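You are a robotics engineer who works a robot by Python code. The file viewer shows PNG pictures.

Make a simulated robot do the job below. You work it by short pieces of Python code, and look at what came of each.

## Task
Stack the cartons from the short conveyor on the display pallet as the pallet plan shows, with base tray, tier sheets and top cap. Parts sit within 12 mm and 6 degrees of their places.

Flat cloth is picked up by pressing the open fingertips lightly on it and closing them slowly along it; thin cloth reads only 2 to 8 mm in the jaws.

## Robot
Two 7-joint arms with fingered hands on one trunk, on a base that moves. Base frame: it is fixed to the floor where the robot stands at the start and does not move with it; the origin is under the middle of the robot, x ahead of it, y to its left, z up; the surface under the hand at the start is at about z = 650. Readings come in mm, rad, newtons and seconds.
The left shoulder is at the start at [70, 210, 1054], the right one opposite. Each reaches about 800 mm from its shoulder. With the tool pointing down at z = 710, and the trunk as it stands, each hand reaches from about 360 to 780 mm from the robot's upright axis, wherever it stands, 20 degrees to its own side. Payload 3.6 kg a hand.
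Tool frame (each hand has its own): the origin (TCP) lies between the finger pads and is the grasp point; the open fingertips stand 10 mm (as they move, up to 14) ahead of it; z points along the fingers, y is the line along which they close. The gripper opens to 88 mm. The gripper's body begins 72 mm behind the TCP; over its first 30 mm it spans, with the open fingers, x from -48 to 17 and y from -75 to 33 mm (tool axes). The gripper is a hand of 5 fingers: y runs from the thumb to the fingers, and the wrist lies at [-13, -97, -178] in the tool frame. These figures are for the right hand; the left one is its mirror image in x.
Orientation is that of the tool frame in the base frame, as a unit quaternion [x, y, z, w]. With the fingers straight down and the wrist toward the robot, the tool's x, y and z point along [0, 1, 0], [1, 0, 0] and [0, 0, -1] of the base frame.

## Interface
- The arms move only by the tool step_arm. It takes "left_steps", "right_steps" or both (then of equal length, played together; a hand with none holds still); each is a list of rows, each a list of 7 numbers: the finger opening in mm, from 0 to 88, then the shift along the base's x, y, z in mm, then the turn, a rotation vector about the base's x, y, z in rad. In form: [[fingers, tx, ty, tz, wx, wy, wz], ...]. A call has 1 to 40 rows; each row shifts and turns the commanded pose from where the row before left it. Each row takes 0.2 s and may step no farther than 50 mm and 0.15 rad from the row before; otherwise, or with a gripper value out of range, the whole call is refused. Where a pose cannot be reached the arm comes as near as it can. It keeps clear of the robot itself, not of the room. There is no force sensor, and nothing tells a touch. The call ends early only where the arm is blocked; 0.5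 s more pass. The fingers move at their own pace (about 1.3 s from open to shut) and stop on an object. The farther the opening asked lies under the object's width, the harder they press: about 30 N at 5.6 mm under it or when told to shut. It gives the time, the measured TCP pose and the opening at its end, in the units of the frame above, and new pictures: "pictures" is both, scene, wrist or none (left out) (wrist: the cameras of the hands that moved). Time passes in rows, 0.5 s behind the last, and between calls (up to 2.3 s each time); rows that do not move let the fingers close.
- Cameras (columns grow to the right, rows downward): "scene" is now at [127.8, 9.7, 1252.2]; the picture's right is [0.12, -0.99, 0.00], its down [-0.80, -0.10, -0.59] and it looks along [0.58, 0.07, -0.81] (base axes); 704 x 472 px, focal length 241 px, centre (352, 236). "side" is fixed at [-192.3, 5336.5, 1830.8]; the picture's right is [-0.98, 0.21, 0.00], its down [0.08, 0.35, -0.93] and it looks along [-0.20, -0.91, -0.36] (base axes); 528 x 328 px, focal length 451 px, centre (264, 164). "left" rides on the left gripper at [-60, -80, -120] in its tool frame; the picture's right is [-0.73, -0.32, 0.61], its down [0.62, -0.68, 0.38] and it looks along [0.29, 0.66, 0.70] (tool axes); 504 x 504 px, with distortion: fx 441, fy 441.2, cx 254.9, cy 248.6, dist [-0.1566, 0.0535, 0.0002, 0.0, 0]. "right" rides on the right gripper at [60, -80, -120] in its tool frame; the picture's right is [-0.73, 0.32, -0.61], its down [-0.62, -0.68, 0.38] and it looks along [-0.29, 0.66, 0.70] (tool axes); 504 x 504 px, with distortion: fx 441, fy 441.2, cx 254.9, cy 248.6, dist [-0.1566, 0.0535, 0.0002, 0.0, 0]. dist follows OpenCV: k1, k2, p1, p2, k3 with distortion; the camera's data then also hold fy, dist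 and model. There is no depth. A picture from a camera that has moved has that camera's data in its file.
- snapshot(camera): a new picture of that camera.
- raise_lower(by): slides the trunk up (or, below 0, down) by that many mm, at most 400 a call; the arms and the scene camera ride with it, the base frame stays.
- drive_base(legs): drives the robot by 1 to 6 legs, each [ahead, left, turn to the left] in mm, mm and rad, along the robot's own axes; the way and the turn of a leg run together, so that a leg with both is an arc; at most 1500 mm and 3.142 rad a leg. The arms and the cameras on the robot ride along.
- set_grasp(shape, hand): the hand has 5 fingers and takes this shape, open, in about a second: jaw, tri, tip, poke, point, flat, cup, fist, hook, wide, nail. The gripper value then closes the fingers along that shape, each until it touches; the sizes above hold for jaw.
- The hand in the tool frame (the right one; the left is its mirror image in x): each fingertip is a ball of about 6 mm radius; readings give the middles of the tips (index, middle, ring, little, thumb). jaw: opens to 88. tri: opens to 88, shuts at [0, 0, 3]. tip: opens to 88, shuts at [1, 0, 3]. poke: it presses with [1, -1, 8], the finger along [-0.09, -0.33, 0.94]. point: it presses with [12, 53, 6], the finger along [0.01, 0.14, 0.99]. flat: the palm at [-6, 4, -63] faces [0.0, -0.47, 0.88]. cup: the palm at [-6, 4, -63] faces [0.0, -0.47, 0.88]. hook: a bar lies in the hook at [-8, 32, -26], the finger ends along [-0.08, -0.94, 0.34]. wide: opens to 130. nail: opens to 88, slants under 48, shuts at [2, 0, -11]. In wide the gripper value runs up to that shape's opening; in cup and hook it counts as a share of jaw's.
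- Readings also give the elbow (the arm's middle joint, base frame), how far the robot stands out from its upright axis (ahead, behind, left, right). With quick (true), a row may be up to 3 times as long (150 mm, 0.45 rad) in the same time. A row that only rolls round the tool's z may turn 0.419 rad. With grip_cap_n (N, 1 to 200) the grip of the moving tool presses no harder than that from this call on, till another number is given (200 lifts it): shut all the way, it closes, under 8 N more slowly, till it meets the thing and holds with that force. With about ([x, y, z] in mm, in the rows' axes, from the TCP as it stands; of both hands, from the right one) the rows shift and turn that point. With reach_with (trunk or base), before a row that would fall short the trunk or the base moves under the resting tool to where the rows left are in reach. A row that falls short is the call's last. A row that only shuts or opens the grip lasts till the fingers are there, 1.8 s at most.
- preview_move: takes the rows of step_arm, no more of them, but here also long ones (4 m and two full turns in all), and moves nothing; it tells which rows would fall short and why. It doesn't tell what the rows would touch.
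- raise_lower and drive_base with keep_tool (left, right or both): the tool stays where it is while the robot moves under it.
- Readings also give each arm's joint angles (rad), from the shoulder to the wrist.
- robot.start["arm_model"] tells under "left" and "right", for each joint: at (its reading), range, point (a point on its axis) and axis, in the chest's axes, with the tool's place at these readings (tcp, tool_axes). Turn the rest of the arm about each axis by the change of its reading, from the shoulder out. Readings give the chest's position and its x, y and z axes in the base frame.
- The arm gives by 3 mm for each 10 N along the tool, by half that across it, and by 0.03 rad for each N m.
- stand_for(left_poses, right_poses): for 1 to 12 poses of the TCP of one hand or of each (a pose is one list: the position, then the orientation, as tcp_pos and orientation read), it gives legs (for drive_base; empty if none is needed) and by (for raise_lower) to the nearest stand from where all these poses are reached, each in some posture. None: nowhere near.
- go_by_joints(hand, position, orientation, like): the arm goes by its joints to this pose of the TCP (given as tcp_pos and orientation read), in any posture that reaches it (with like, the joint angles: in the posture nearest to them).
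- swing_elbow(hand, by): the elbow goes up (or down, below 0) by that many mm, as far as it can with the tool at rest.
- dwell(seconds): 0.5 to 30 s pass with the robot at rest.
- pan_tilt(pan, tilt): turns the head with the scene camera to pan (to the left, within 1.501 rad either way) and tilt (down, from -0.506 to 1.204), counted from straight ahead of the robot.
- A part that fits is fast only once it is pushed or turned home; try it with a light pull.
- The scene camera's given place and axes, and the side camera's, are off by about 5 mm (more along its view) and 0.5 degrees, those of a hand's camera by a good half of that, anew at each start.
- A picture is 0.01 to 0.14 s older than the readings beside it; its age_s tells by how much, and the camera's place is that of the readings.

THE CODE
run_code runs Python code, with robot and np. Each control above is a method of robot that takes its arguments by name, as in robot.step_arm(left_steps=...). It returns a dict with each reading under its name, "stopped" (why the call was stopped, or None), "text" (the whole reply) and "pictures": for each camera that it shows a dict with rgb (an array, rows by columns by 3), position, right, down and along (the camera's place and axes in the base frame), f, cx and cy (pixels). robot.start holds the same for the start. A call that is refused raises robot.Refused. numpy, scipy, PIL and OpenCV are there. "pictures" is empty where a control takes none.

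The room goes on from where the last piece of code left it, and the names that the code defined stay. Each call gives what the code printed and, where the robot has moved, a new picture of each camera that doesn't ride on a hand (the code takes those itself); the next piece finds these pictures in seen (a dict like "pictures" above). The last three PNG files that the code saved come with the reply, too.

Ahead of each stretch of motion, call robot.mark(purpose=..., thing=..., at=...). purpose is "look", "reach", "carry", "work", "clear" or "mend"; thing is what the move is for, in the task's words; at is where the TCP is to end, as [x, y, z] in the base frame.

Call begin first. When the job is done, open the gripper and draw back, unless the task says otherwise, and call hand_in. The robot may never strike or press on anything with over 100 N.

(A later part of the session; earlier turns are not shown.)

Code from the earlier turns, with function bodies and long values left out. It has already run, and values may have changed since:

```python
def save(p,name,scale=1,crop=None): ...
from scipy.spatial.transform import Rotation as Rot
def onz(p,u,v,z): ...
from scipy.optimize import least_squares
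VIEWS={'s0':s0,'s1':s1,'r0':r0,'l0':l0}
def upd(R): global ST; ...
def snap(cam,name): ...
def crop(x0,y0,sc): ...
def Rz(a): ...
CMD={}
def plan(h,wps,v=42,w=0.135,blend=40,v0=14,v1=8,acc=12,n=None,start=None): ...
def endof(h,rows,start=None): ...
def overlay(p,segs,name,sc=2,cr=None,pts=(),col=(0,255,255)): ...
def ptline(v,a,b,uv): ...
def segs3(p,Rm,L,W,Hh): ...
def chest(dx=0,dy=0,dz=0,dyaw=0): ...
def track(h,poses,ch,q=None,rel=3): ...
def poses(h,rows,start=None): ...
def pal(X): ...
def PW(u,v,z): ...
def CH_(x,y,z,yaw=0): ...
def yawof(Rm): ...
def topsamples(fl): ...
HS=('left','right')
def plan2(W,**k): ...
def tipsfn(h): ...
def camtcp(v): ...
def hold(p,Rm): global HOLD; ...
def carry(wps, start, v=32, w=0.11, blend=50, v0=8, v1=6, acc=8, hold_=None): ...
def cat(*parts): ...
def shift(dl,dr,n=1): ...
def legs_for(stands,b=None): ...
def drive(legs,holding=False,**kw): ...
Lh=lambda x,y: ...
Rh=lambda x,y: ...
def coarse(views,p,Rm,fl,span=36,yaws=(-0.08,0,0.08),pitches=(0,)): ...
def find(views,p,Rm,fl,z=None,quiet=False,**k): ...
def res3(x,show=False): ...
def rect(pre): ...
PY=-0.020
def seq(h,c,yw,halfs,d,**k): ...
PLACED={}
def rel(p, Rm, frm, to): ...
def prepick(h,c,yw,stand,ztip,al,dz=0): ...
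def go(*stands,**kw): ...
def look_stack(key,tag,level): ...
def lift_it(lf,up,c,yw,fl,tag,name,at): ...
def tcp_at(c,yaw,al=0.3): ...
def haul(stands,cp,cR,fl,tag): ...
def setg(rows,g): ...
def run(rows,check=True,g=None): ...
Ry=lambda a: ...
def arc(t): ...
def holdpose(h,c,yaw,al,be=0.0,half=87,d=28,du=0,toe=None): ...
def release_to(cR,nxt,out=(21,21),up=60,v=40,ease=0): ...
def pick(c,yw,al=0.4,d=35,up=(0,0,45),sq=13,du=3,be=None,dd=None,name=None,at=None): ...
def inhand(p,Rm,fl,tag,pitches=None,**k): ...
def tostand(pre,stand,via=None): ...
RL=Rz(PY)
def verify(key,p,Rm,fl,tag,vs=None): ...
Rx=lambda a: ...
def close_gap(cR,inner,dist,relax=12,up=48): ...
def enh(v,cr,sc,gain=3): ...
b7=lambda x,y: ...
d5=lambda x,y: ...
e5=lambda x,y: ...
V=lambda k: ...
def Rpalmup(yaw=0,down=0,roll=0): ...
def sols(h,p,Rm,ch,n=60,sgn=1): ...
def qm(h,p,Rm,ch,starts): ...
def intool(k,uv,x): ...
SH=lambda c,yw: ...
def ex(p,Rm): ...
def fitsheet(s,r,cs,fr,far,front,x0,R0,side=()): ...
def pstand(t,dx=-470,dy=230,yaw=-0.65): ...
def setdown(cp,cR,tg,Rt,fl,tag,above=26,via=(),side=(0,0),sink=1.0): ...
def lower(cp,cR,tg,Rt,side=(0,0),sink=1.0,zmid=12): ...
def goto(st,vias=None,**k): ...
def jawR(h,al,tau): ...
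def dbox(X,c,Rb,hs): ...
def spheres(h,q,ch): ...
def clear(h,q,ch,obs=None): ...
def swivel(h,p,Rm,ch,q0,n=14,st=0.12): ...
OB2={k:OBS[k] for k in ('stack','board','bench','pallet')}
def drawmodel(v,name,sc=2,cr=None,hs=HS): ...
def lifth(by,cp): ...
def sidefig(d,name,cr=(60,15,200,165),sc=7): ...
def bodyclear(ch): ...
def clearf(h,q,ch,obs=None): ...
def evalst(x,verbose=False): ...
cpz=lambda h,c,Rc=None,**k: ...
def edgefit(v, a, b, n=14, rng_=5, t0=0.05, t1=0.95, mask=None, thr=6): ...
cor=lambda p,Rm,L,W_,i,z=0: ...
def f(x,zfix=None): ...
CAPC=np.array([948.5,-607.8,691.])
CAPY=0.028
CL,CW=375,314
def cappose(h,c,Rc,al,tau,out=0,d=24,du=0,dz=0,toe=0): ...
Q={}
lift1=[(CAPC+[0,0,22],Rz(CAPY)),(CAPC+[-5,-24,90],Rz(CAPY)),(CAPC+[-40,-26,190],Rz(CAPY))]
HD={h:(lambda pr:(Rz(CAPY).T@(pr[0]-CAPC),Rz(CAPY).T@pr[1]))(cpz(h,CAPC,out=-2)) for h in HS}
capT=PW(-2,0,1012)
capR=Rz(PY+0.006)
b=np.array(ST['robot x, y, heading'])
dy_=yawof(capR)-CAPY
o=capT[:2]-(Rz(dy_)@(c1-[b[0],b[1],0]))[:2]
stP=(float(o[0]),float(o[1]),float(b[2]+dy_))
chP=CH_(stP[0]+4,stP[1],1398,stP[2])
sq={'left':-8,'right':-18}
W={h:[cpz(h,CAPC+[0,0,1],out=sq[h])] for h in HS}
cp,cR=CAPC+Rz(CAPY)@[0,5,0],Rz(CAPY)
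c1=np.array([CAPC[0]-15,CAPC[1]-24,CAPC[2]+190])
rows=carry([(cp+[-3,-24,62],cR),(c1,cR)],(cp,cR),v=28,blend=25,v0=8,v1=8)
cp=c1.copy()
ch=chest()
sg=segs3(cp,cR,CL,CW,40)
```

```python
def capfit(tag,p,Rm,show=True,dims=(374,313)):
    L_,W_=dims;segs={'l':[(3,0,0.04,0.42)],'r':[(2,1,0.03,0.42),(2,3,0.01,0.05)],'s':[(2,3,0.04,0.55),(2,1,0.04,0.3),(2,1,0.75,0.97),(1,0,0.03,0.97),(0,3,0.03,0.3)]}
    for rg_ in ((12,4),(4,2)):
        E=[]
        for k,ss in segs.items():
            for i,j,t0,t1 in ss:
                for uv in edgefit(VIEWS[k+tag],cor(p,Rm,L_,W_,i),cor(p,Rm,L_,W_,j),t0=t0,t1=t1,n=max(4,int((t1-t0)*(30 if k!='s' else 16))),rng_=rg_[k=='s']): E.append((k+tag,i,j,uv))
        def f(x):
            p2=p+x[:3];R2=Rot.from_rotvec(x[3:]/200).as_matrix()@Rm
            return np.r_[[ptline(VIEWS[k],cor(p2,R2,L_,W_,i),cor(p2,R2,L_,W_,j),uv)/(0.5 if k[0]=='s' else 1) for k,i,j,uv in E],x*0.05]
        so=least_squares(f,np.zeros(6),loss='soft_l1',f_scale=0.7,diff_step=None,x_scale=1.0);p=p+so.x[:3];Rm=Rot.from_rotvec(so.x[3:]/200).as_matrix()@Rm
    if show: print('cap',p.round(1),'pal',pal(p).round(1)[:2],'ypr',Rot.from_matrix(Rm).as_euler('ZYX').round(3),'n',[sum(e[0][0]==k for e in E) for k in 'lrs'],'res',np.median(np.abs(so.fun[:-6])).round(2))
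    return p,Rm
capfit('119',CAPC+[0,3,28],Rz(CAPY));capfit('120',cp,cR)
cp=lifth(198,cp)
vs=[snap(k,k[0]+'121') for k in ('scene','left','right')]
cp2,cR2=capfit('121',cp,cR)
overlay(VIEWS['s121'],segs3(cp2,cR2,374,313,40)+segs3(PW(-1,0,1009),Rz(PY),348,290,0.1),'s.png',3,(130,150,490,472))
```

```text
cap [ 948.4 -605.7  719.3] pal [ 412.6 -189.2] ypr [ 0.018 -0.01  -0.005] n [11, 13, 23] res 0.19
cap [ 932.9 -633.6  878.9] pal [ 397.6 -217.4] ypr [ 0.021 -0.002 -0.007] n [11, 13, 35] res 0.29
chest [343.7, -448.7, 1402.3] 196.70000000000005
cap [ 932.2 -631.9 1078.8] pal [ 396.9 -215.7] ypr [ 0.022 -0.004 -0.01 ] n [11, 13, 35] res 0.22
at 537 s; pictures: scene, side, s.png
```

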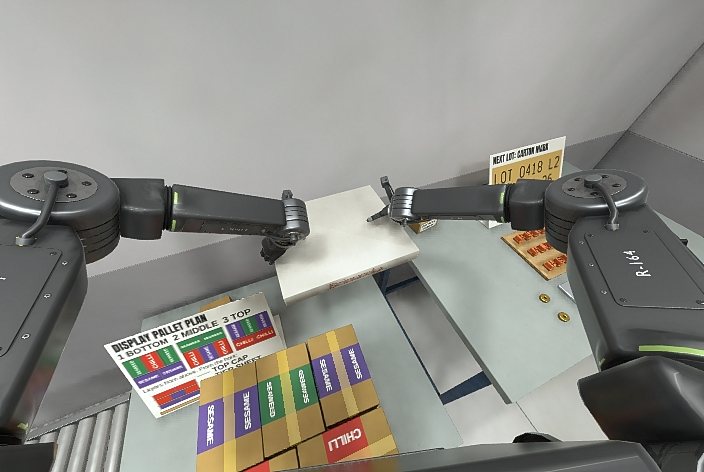

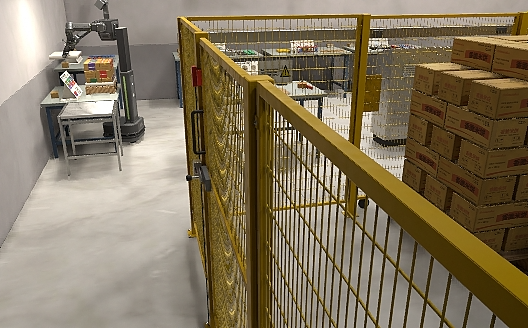

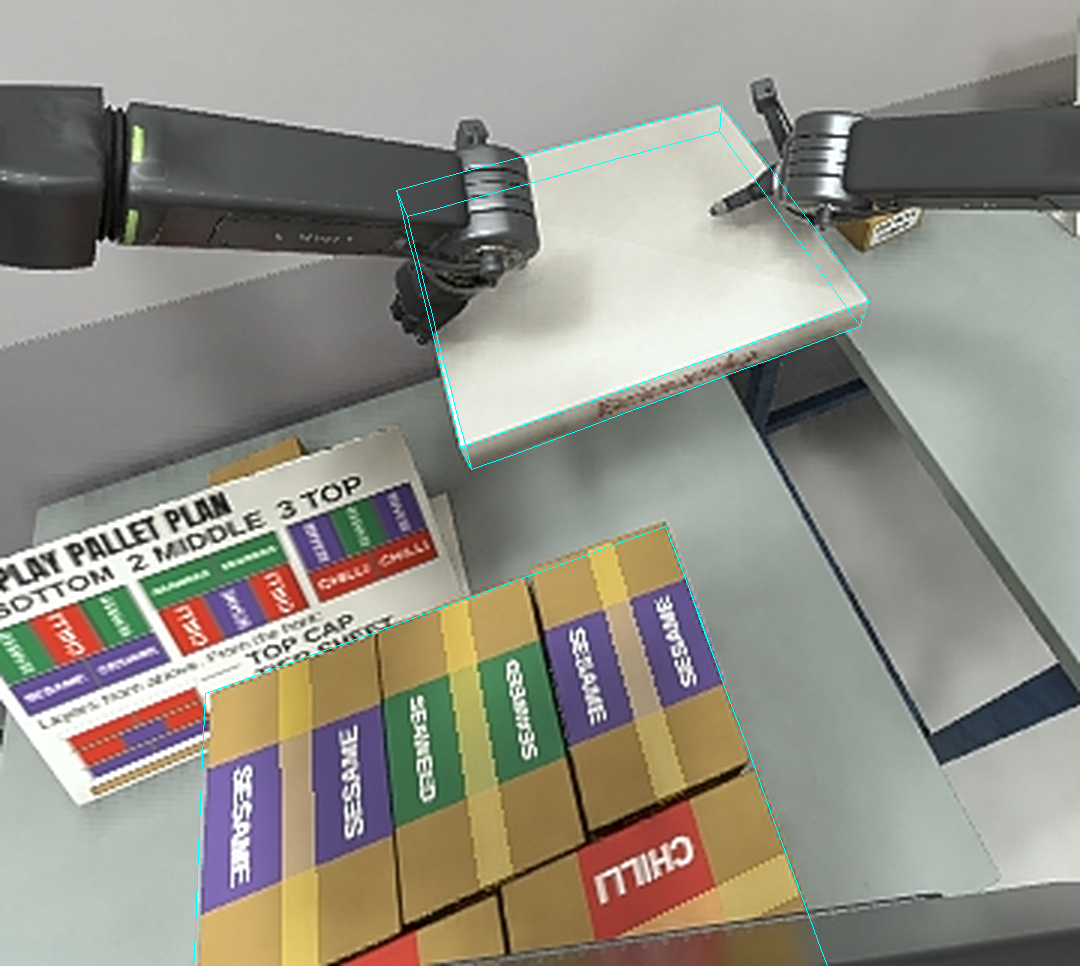

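```python
cp,cR=cp2,cR2;hold(cp,cR)
capT=PW(0,0,1012);capR=Rz(PY+0.007)
b=np.array(ST['robot x, y, heading']);dy_=yawof(capR)-yawof(cR)
o=capT[:2]+[6,0]-(Rz(dy_)@(cp-[b[0],b[1],0]))[:2];stP=(float(o[0]),float(o[1]),float(b[2]+dy_));print(stP,legs_for([stP]))
T_=go(stP,holding=True);cp,cR=T_(cp,cR)
vs=[snap(k,k[0]+'122') for k in ('scene','left','right')]
cp2,cR2=capfit('122',cp,cR);print(pal(cp))
sg=segs3(cp2,cR2,374,313,40)+sum([segs3(PLACED[k_][0],PLACED[k_][1],172,113,85) for k_ in ('L3FL',)],[])+segs3(PW(-89,-87,1009),RL,172,113,85)
overlay(VIEWS['s122'],sg,'s.png',5,(250,170,470,390));save(VIEWS['s122'],'t.png',5,(250,170,470,390))
```

```text
(-41.348871094871356, -204.83108704909506, -0.3091245794853254) ([[-433.9878285164281, 124.90357300054329, -0.03512457948532538]], np.float64(64.45656301716079))
clearance 64
base [-40.2, -199.7, -0.312] t 555.0
cap [ 546.7 -410.8 1082.4] pal [ 7.  -2.4] ypr [-0.011 -0.017  0.007] n [0, 1, 34] res 0.17
[  6.491   3.574 337.803]
at 555 s; pictures: scene, side, s.png, t.png
```

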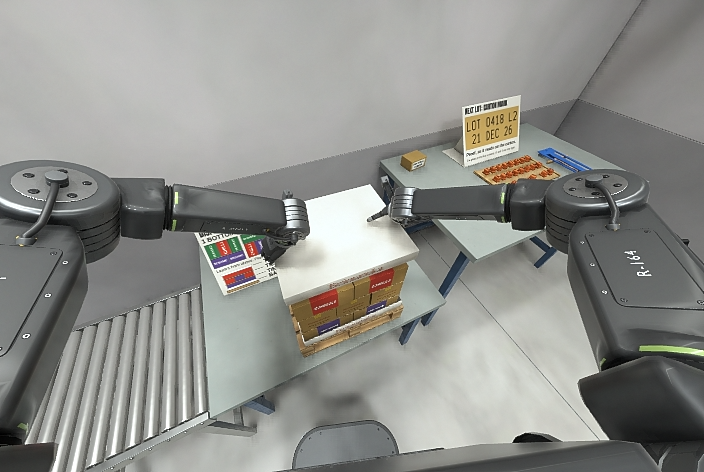

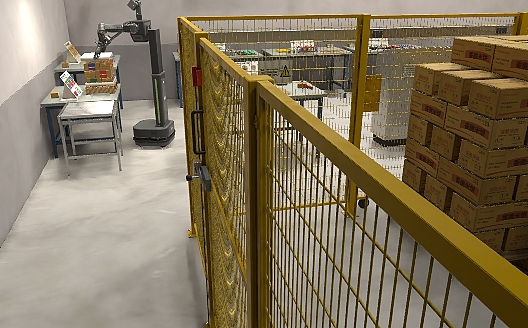

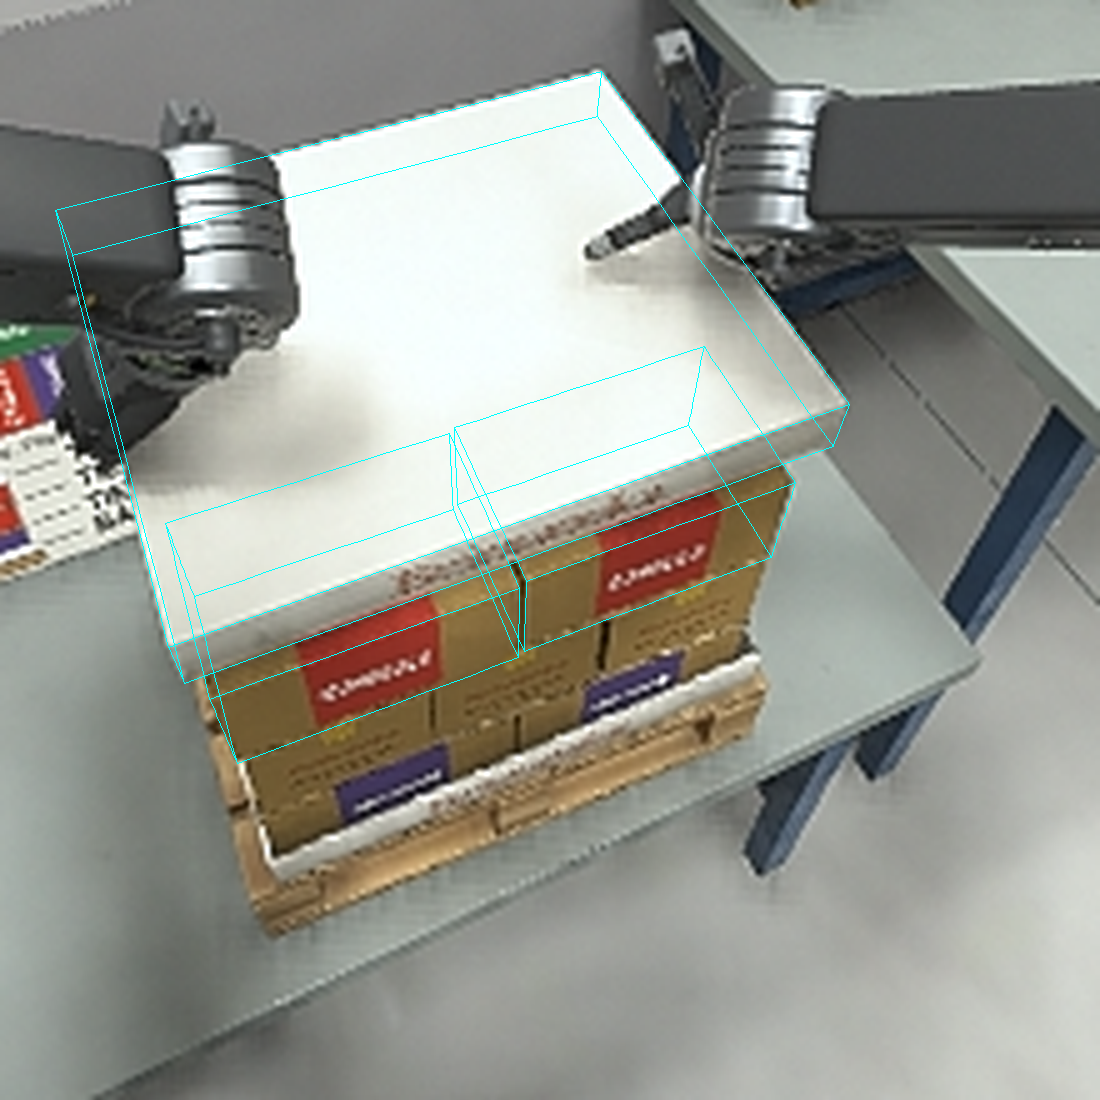

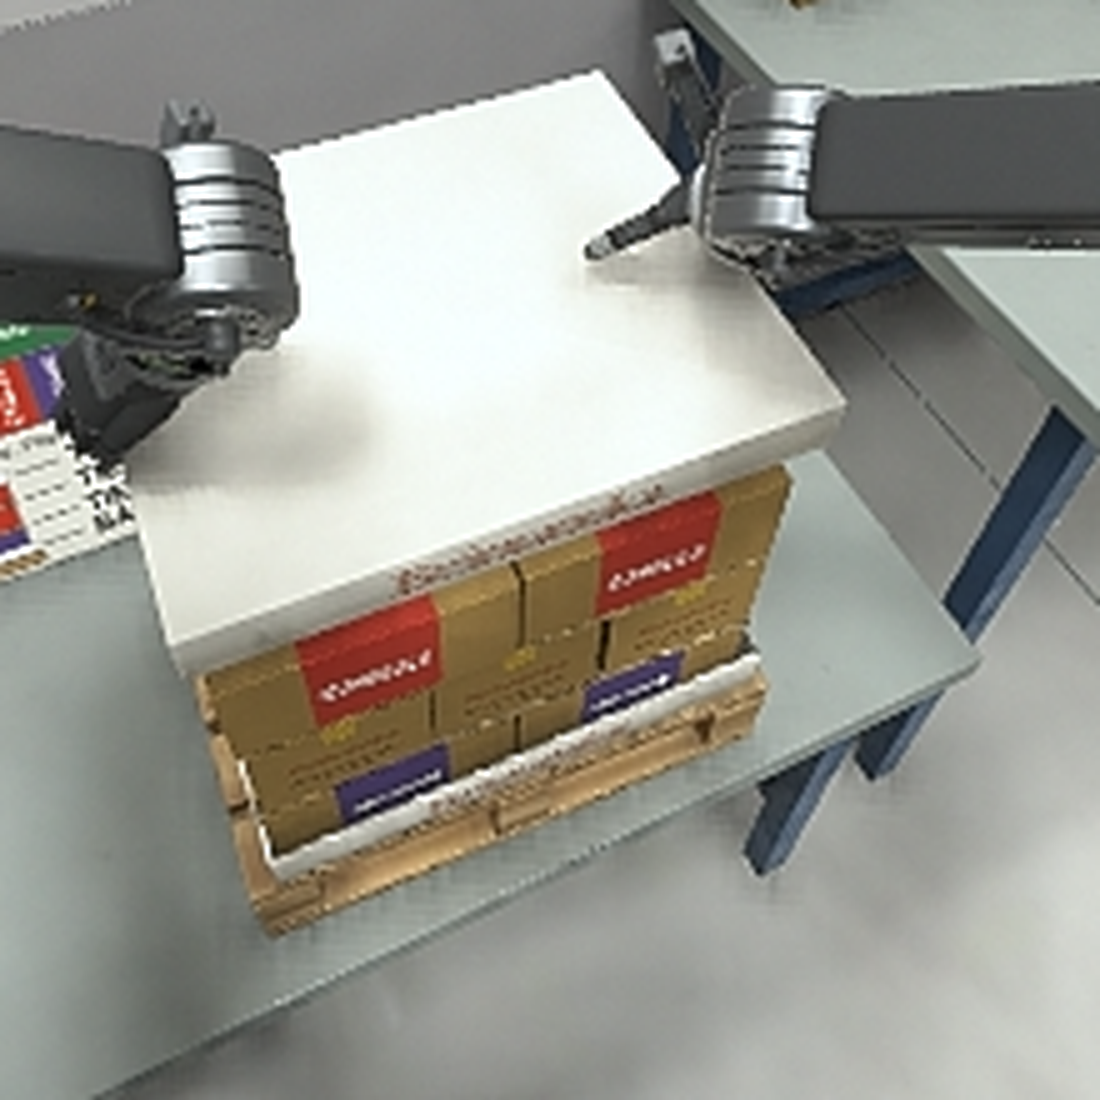

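```python
for k in 'lr': overlay(VIEWS[k+'122'],segs3(cp2,cR2,374,313,40)+segs3(cp,cR,374,313,0.1),k+'.png',2)
for h in HS:
    P,Rh_=camtcp(VIEWS[h[0]+'122']);print(h,P.round(1),(P-CMD[h]['p']).round(1),np.round([cR2.T@(P+Rh_@t-cp2) for t in ST[h+'_fingertips']],1).tolist())
print(ST['chest position'],ST['robot x, y, heading'],ST['chest axes'])
```

```text
left [ 549.1 -266.7 1083.2] [ 1.3  2.7 -0.3] [[13.8, 189.2, -16.9], [1.1, 189.2, -23.4], [-12.9, 190.6, -26.5], [-31.4, 194.8, -17.3], [-6.2, 97.4, 16.1]]
right [ 540.6 -559.2 1084.3] [  0.8 -18.3  -0.1] [[11.6, -191.9, -11.9], [2.3, -192.6, -20.7], [-11.8, -195.0, -26.9], [-31.7, -201.1, -20.5], [-15.2, -102.1, 18.8]]
[-32.3, -205.5, 1401.7] [-40.2, -199.7, -0.312] [[0.9527, -0.3039, -0.0039], [0.3039, 0.9527, 0.0005], [0.0036, -0.0016, 1.0]]
at 555 s; pictures: l.png, r.png
```

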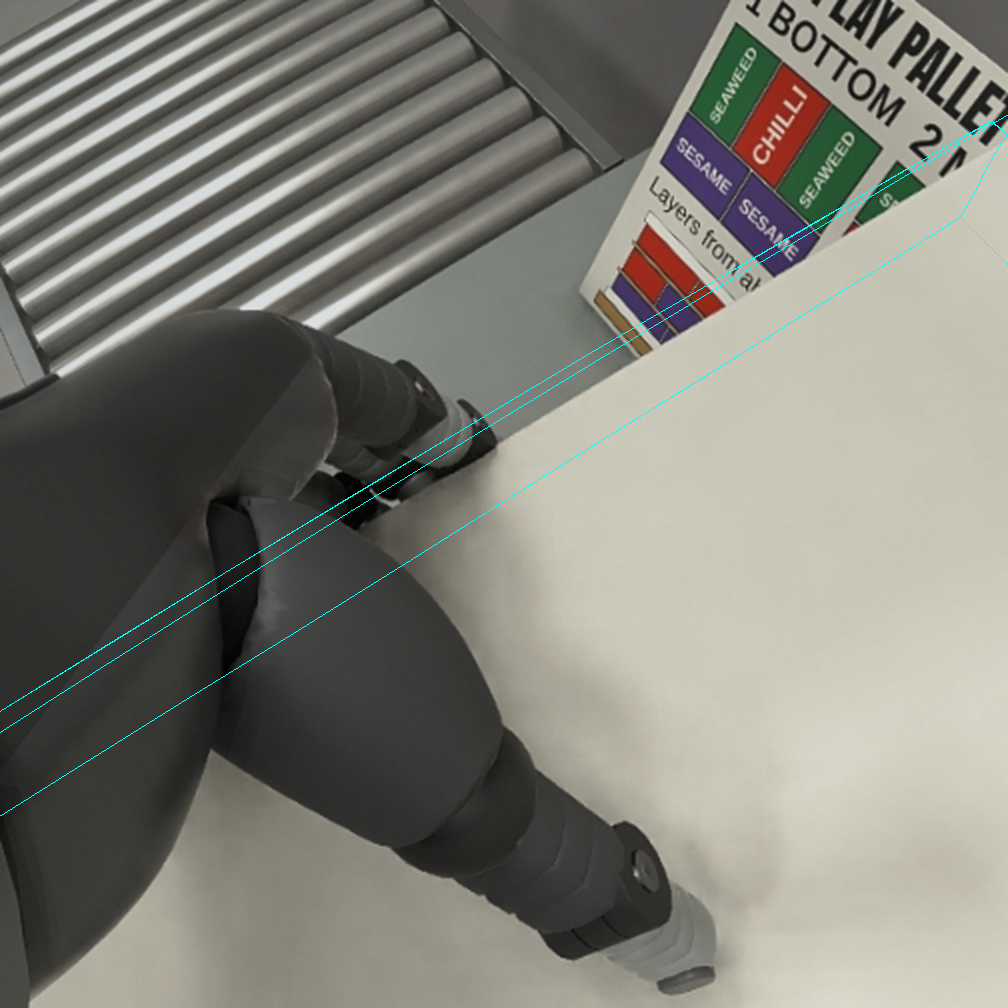

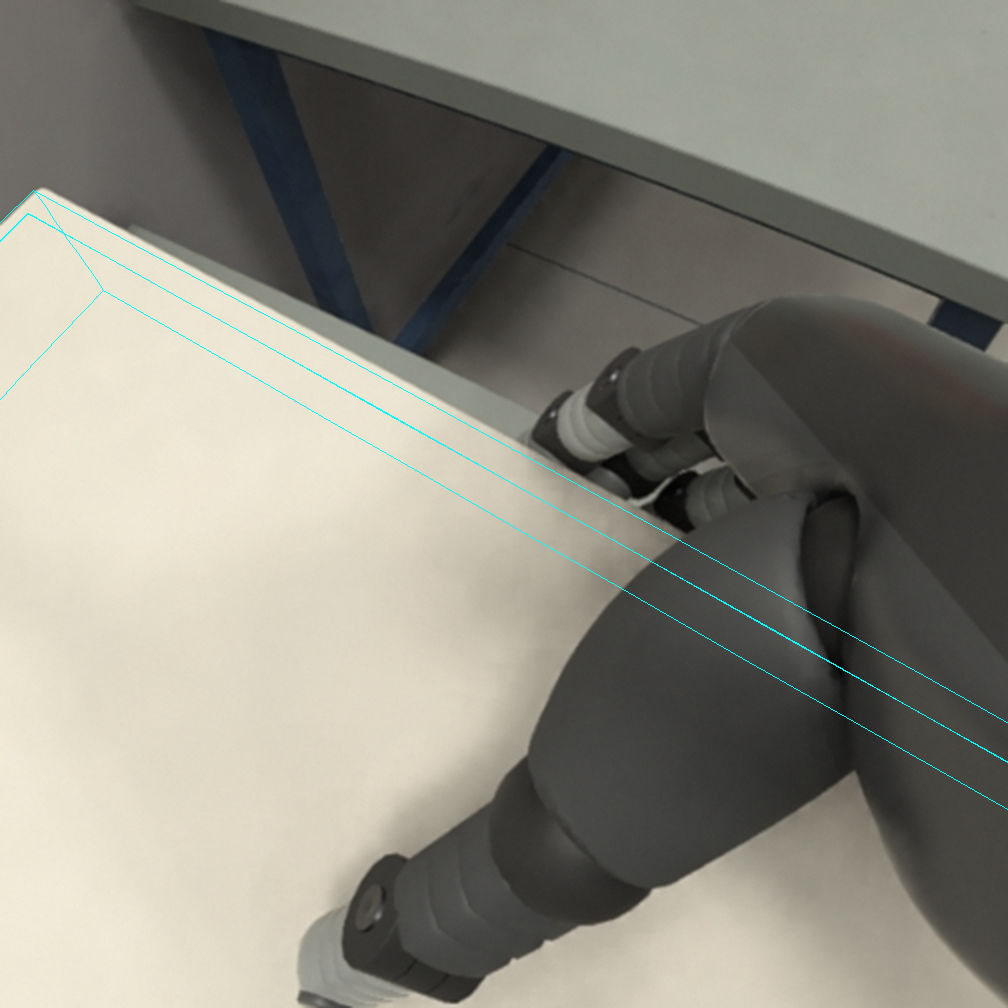

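```python
cp2,cR2=capfit('122',cp+[0,-8,0],cR);cp2,cR2=capfit('122',cp2,cR2)
s=VIEWS['s122'];save(s,'a.png',12,(280,280,345,345));save(s,'b.png',12,(360,245,430,320))
def f(key,lst,z): return [pal(onz(V(key),*u,z)).round(1)[:2].tolist() for u in lst]
# edges of the stack and tray in the scene picture
q=V('s122')
for nm,a,b_ in [('L3 right front upright',PW(-145.5,-173,1005),PW(-145.5,-173,930)),('L3 left front upright',PW(-147.5,174,1005),PW(-147.5,174,930)),('L3 right top edge',PW(-143,-173,1009),PW(-132,-173,1009))]:
    pts=edgefit(s,a,b_,n=6,rng_=3,thr=4);print(nm,[round(ptline(s,a,b_,u),2) for u in pts])
print(np.linalg.norm(PW(-145,0,1009)-q['position'])/241,q['position'])
```

```text
cap [ 548.7 -412.7 1079.3] pal [ 9.1 -4.2] ypr [-0.016 -0.019 -0.003] n [11, 13, 34] res 0.39
cap [ 548.7 -412.7 1079.3] pal [ 9.1 -4.2] ypr [-0.016 -0.019 -0.003] n [11, 13, 34] res 0.37
L3 right front upright [np.float64(-0.56), np.float64(-0.53), np.float64(-0.55), np.float64(-0.61), np.float64(-0.55), np.float64(-0.56)]
L3 left front upright []
L3 right top edge [np.float64(0.58), np.float64(0.34), np.float64(0.27), np.float64(0.24), np.float64(0.31), np.float64(0.21)]
2.815543440676001 [  95.259 -261.899 1600.735]
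at 555 s; pictures: a.png, b.png
```

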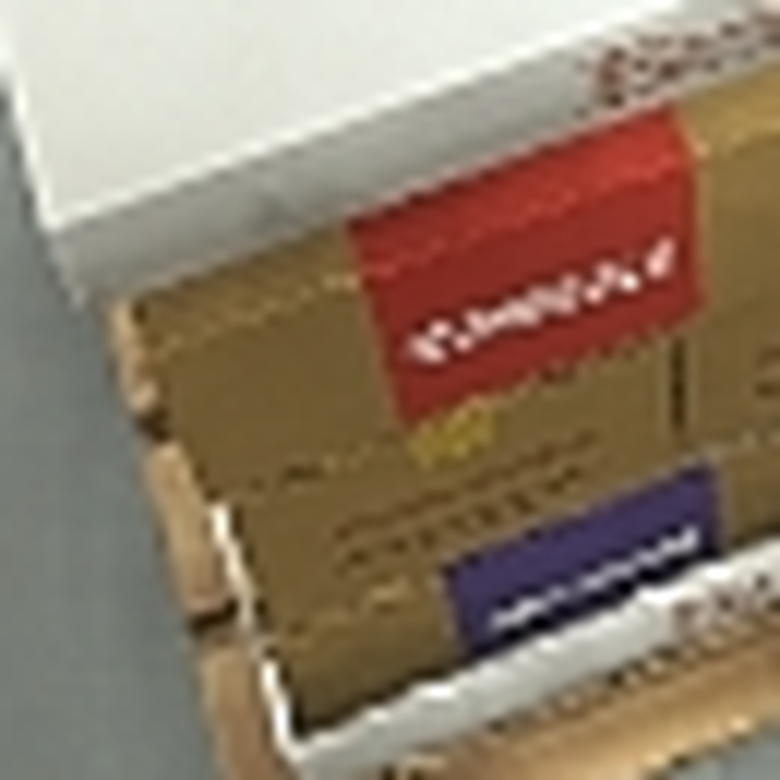

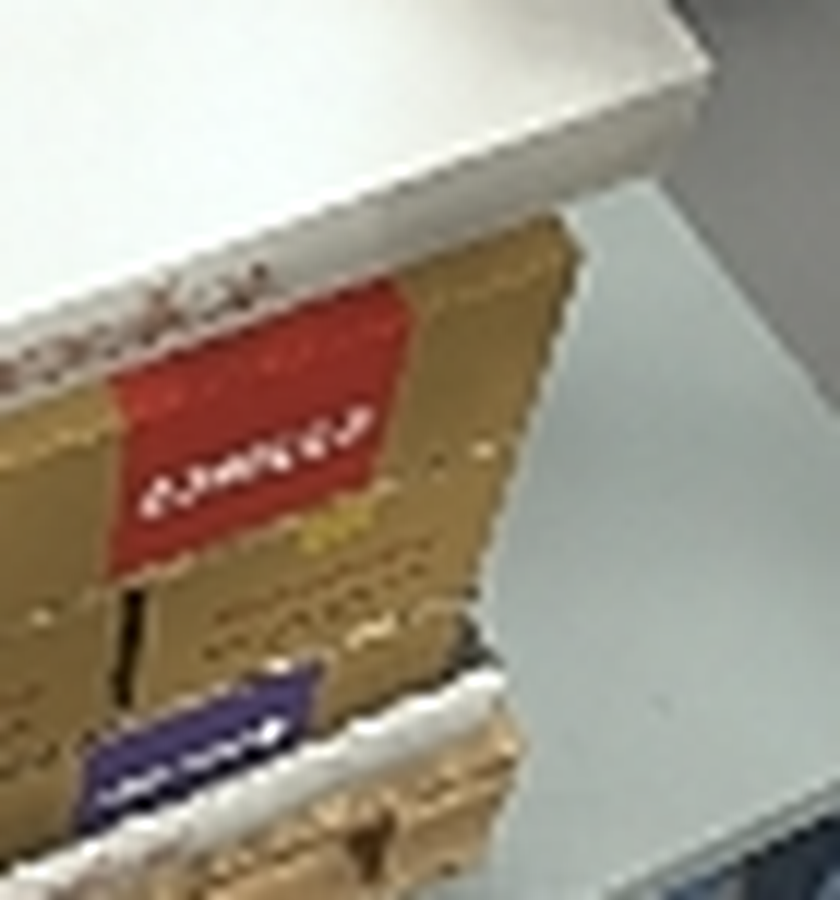

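```python
ca,cb=crop(280,280,12),crop(360,245,12)
print('top',f('s122',[ca(150,353),ca(363,279),ca(695,165),cb(125,420),cb(413,317),cb(582,256)],1009))
print('bottom of L3',f('s122',[ca(402,428),ca(705,315),cb(107,586),cb(372,487)],924))
print('cap front top',f('s122',[ca(50,230),cb(712,66)],1079.3-0.019*156),'rim',f('s122',[ca(82,303),ca(352,218),cb(555,212),cb(110,378)],1079.3-0.019*156-39))
print('model corners',[pal(cor(cp2,cR2,374,313,i)).round(1).tolist() for i in range(4)])
```

```text
top [[-146.2, 174.6], [-147.0, 127.7], [-148.8, 51.3], [-143.5, -47.9], [-144.0, -124.4], [-144.2, -171.5]]
bottom of L3 [[-144.5, 128.2], [-145.1, 50.7], [-142.3, -49.4], [-142.8, -126.3]]
cap front top [[-148.2, 182.6], [-144.8, -191.2]] rim [[-144.6, 183.2], [-147.3, 126.6], [-145.5, -157.2], [-146.9, -40.6]]
model corners [[-148.2, 182.1, 334.8], [-146.5, -191.9, 335.7], [166.4, -190.6, 341.7], [164.8, 183.4, 340.8]]
at 555 s; pictures: none, as the robot has not moved
```

```python
cp,cR=cp2,cR2;hold(cp,cR)
capT=PW(0.5,1.3,1012.5);capR=Rz(PY+0.011)
run(carry([(capT+[0,0,46],capR)],(cp,cR),v=10,v0=6,v1=5,acc=4))
vs=[snap(k,k[0]+'123') for k in ('scene','left','right')]
cp,cR=capfit('123',capT+[0,0,46],capR);cp,cR=capfit('123',cp,cR)
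s=VIEWS['s123'];save(s,'a.png',12,(280,280,345,345));save(s,'b.png',12,(360,245,430,320))
print('model corners',[pal(cor(cp,cR,374,313,i)).round(1).tolist() for i in range(4)])
```

```text
left at [ 541.  -261.5 1063.8] err [2.6 2.2 0.6] [ 0.024 -0.004  0.005] open 85.5 q [ 1.62  0.34 -2.16  1.58 -1.97  1.3   0.19] rows 4
right at [ 533.8 -553.7 1063.6] err [  1.5 -18.4   0.1] [-0.026 -0.002 -0.017] open 79.5 q [ 1.5   0.58 -2.05  1.45 -2.32  0.8  -0.45] rows 4
cap [ 540.1 -405.8 1058.1] pal [0.3 2.5] ypr [-0.012 -0.005 -0.005] n [11, 12, 35] res 0.22
cap [ 540.5 -405.4 1058. ] pal [0.7 2.9] ypr [-0.011 -0.008 -0.01 ] n [11, 11, 35] res 0.35
model corners [[-157.3, 188.6, 313.8], [-154.2, -185.4, 317.5], [158.8, -182.7, 320.1], [155.6, 191.3, 316.4]]
at 559 s; pictures: scene, side, a.png, b.png
```

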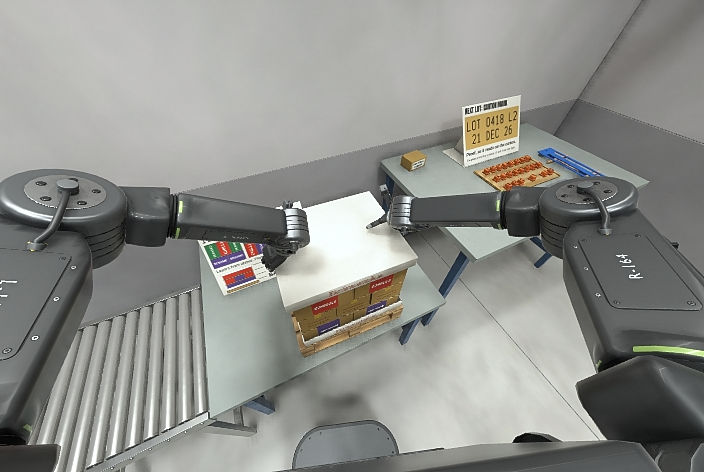

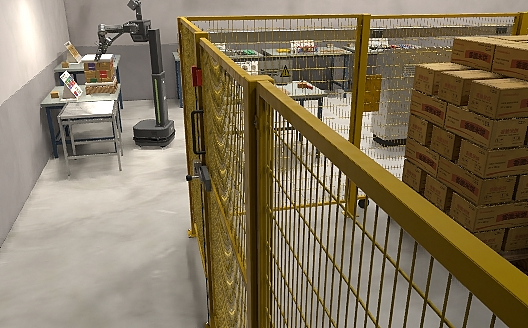

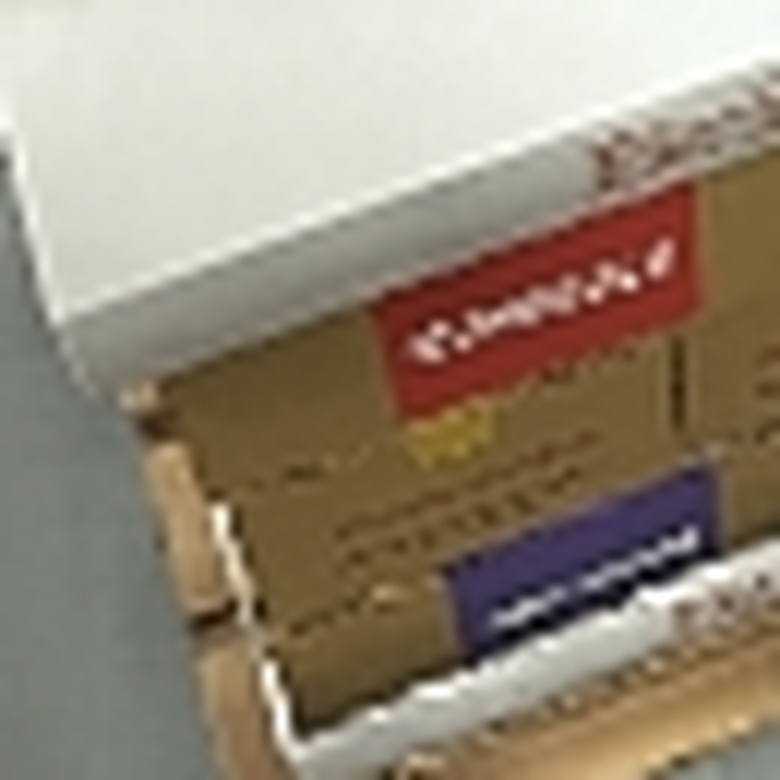

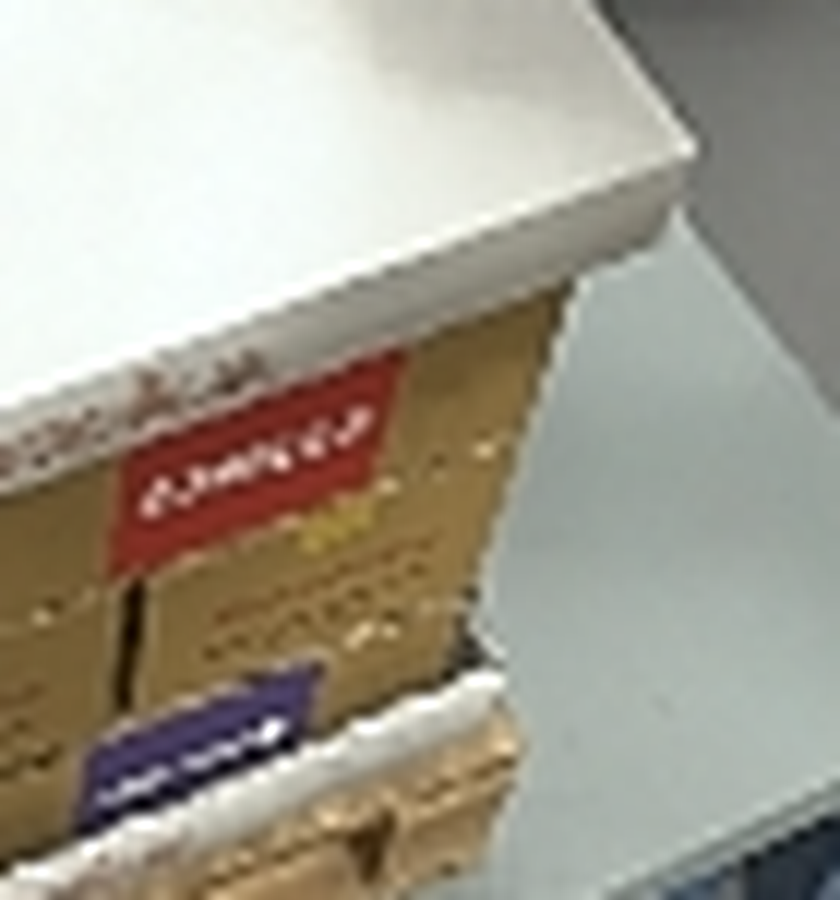

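```python
hold(cp,cR)
run(carry([(capT+[0,0,27],capR)],(cp,cR),v=8,v0=6,v1=6,acc=3))
vs=[snap(k,k[0]+'124') for k in ('scene','left','right')]
cp,cR=capfit('124',capT+[0,0,27],capR);cp,cR=capfit('124',cp,cR)
e=Rot.from_matrix(cR).as_euler('ZYX')
assert abs(cp[2]-capT[2]-27)<4 and abs(e[1])<0.025 and abs(e[2])<0.02
hold(cp,cR)
run(carry([(capT+[0,0,-1],capR)],(cp,cR),v=10,v0=7,v1=4,acc=3))
vs=[snap(k,k[0]+'125') for k in ('scene','left','right')]
cp,cR=capfit('125',capT,capR);cp,cR=capfit('125',cp,cR)
overlay(VIEWS['s125'],segs3(cp,cR,374,313,40),'s.png',5,(250,170,470,390))
for h in HS:
    P,Rh_=camtcp(VIEWS[h[0]+'125']);print(h,np.round([cR.T@(P+Rh_@t-cp) for t in ST[h+'_fingertips']],1).tolist())
```

```text
left at [ 539.1 -262.3 1044.8] err [ 1.3  3.1 -1.4] [ 0.026 -0.004  0.007] open 85.6 q [ 1.58  0.32 -2.16  1.54 -1.98  1.28  0.19] rows 3
right at [ 534.3 -554.2 1044.8] err [  1.9 -17.2   1. ] [-0.024  0.002 -0.015] open 79.5 q [ 1.46  0.56 -2.06  1.39 -2.31  0.75 -0.47] rows 3
cap [ 539.5 -408.  1040.5] pal [-0.2  0.3] ypr [-0.011  0.008  0.003] n [11, 13, 35] res 0.3
cap [ 539.6 -408.  1040.5] pal [-0.2  0.3] ypr [-0.011  0.008  0.003] n [11, 13, 35] res 0.29
left at [ 539.5 -260.2 1016.9] err [1.4 4.3 0.2] [0.027 0.    0.005] open 85.6 q [ 1.51  0.3  -2.18  1.48 -2.02  1.24  0.2 ] rows 5
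right at [ 533.4 -553.3 1016.6] err [  0.1 -17.3   1.5] [-0.029 -0.001 -0.021] open 79.4 q [ 1.4   0.53 -2.05  1.32 -2.38  0.72 -0.43] rows 5
cap [ 540.7 -406.2 1011.2] pal [0.9 2.1] ypr [-0.007 -0.004 -0.003] n [11, 13, 33] res 0.25
cap [ 541.  -405.5 1011.1] pal [1.3 2.8] ypr [-0.007 -0.007 -0.011] n [11, 11, 34] res 0.32
left [[10.4, 190.1, -9.1], [-2.2, 190.3, -15.5], [-15.8, 191.6, -18.3], [-34.9, 195.4, -9.0], [-8.7, 97.3, 21.7]]
right [[9.4, -190.4, -12.1], [-0.0, -190.9, -20.9], [-14.1, -193.3, -26.9], [-33.9, -199.7, -20.5], [-18.0, -101.7, 21.2]]
at 566 s; pictures: scene, side, s.png
```

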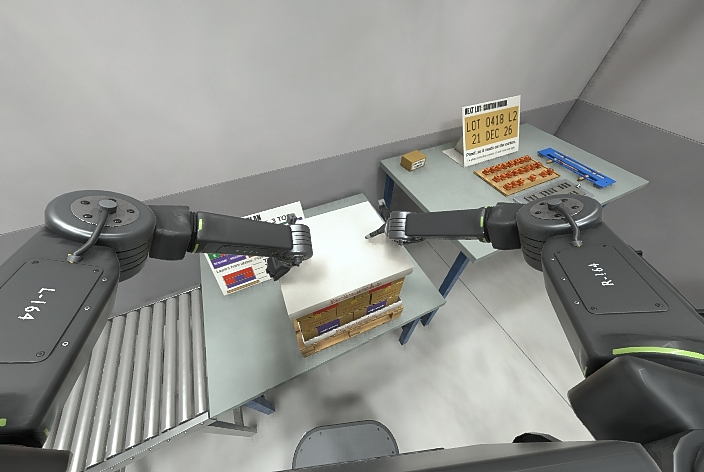

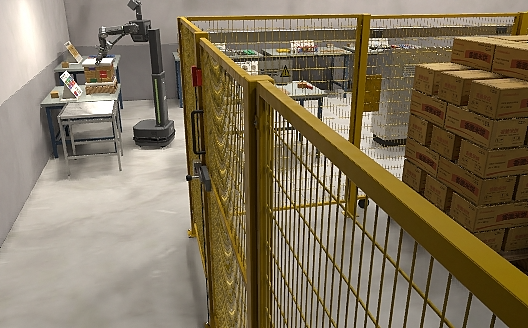

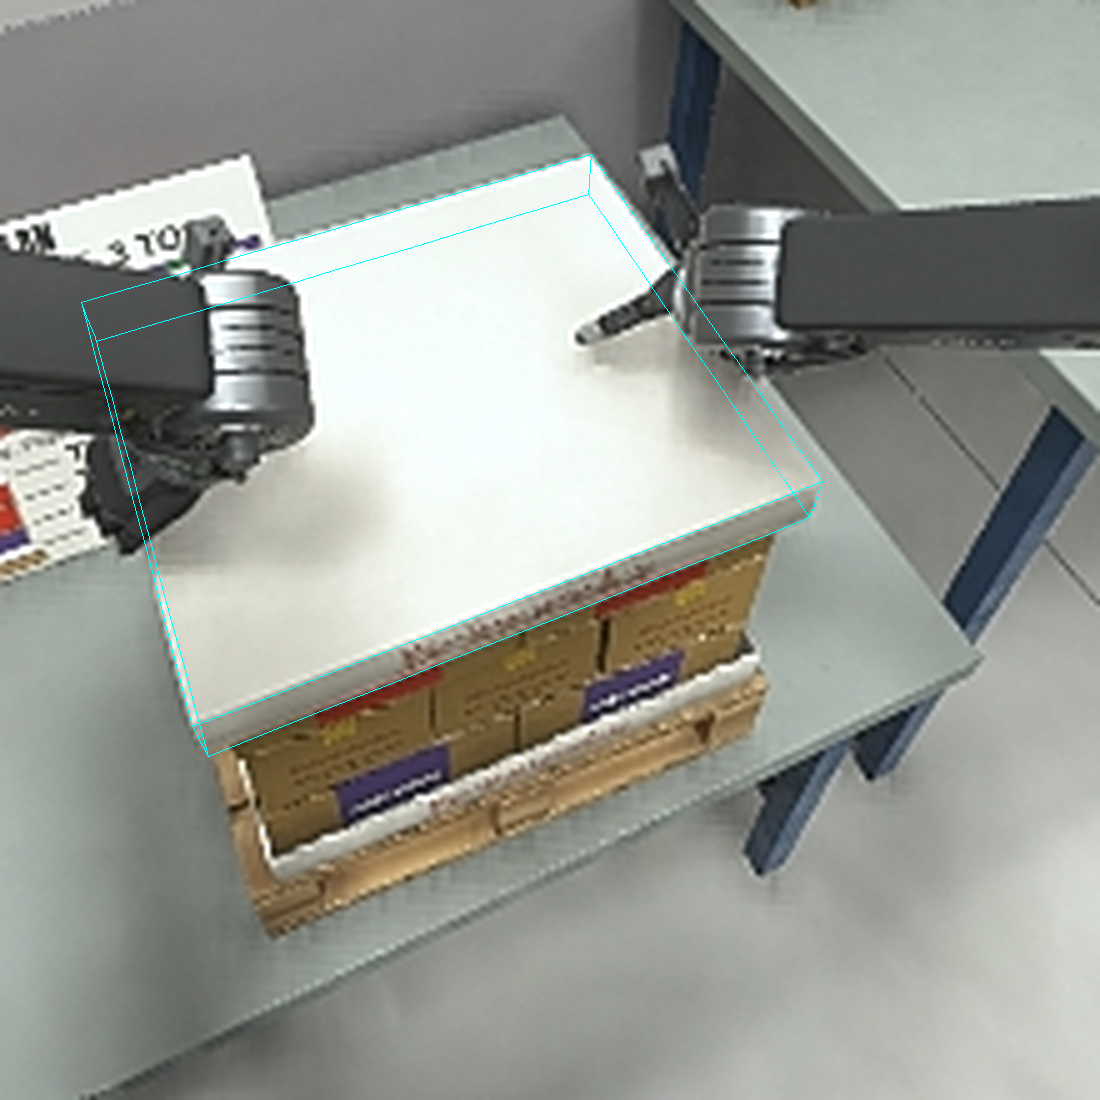

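```python
ey=capR@[0,1,0];W1={};W2={}
for h,sg in (('left',1),('right',-1)):
    p,Rm=CMD[h]['p'],CMD[h]['R']
    W1[h]=[(p+sg*24*ey+[0,0,1],Rm)]
    W2[h]=[(p+sg*45*ey+[-10,0,70],Rm),(p+sg*70*ey+[-120,0,130],Rm)]
a={h:plan(h,W1[h],v=12,v0=10,v1=12,n=2) for h in HS};st_={h:endof(h,a[h]) for h in HS}
n=max(len(plan(h,W2[h],start=st_[h],v=36,blend=30,v0=18,v1=10)) for h in HS)
b_={h:plan(h,W2[h],start=st_[h],v=36,blend=30,v0=18,v1=10,n=n) for h in HS}
rows=cat(a,b_)
robot.mark(purpose="clear",thing="top cap",at=[float(x) for x in W2['right'][-1][0]])
run(rows)
vs=[snap(k,k[0]+'126') for k in ('scene','left','right')];d=snap('side','d126')
sg=segs3(PW(0,0,1012),Rz(PY),374,313,40)
overlay(VIEWS['s126'],sg,'s.png',5,(250,170,470,390))
for k in 'lr': overlay(VIEWS[k+'126'],sg,k+'.png',2)
```

```text
left at [ 420.3 -199.8 1147.4] err [ 1.5 -5.3  0.7] [-0.004  0.002 -0.004] open 85.3 q [ 2.04  0.43 -2.36  2.25 -1.86  1.28  0.58] rows 10
right at [ 414.2 -613.3 1143.1] err [ 1.5 -7.3 -2. ] [-0.002  0.     0.001] open 81.0 q [ 1.76  1.08 -2.13  1.96 -2.28  0.86 -0.6 ] rows 10
at 569 s; pictures: scene, side, s.png, l.png, r.png
```

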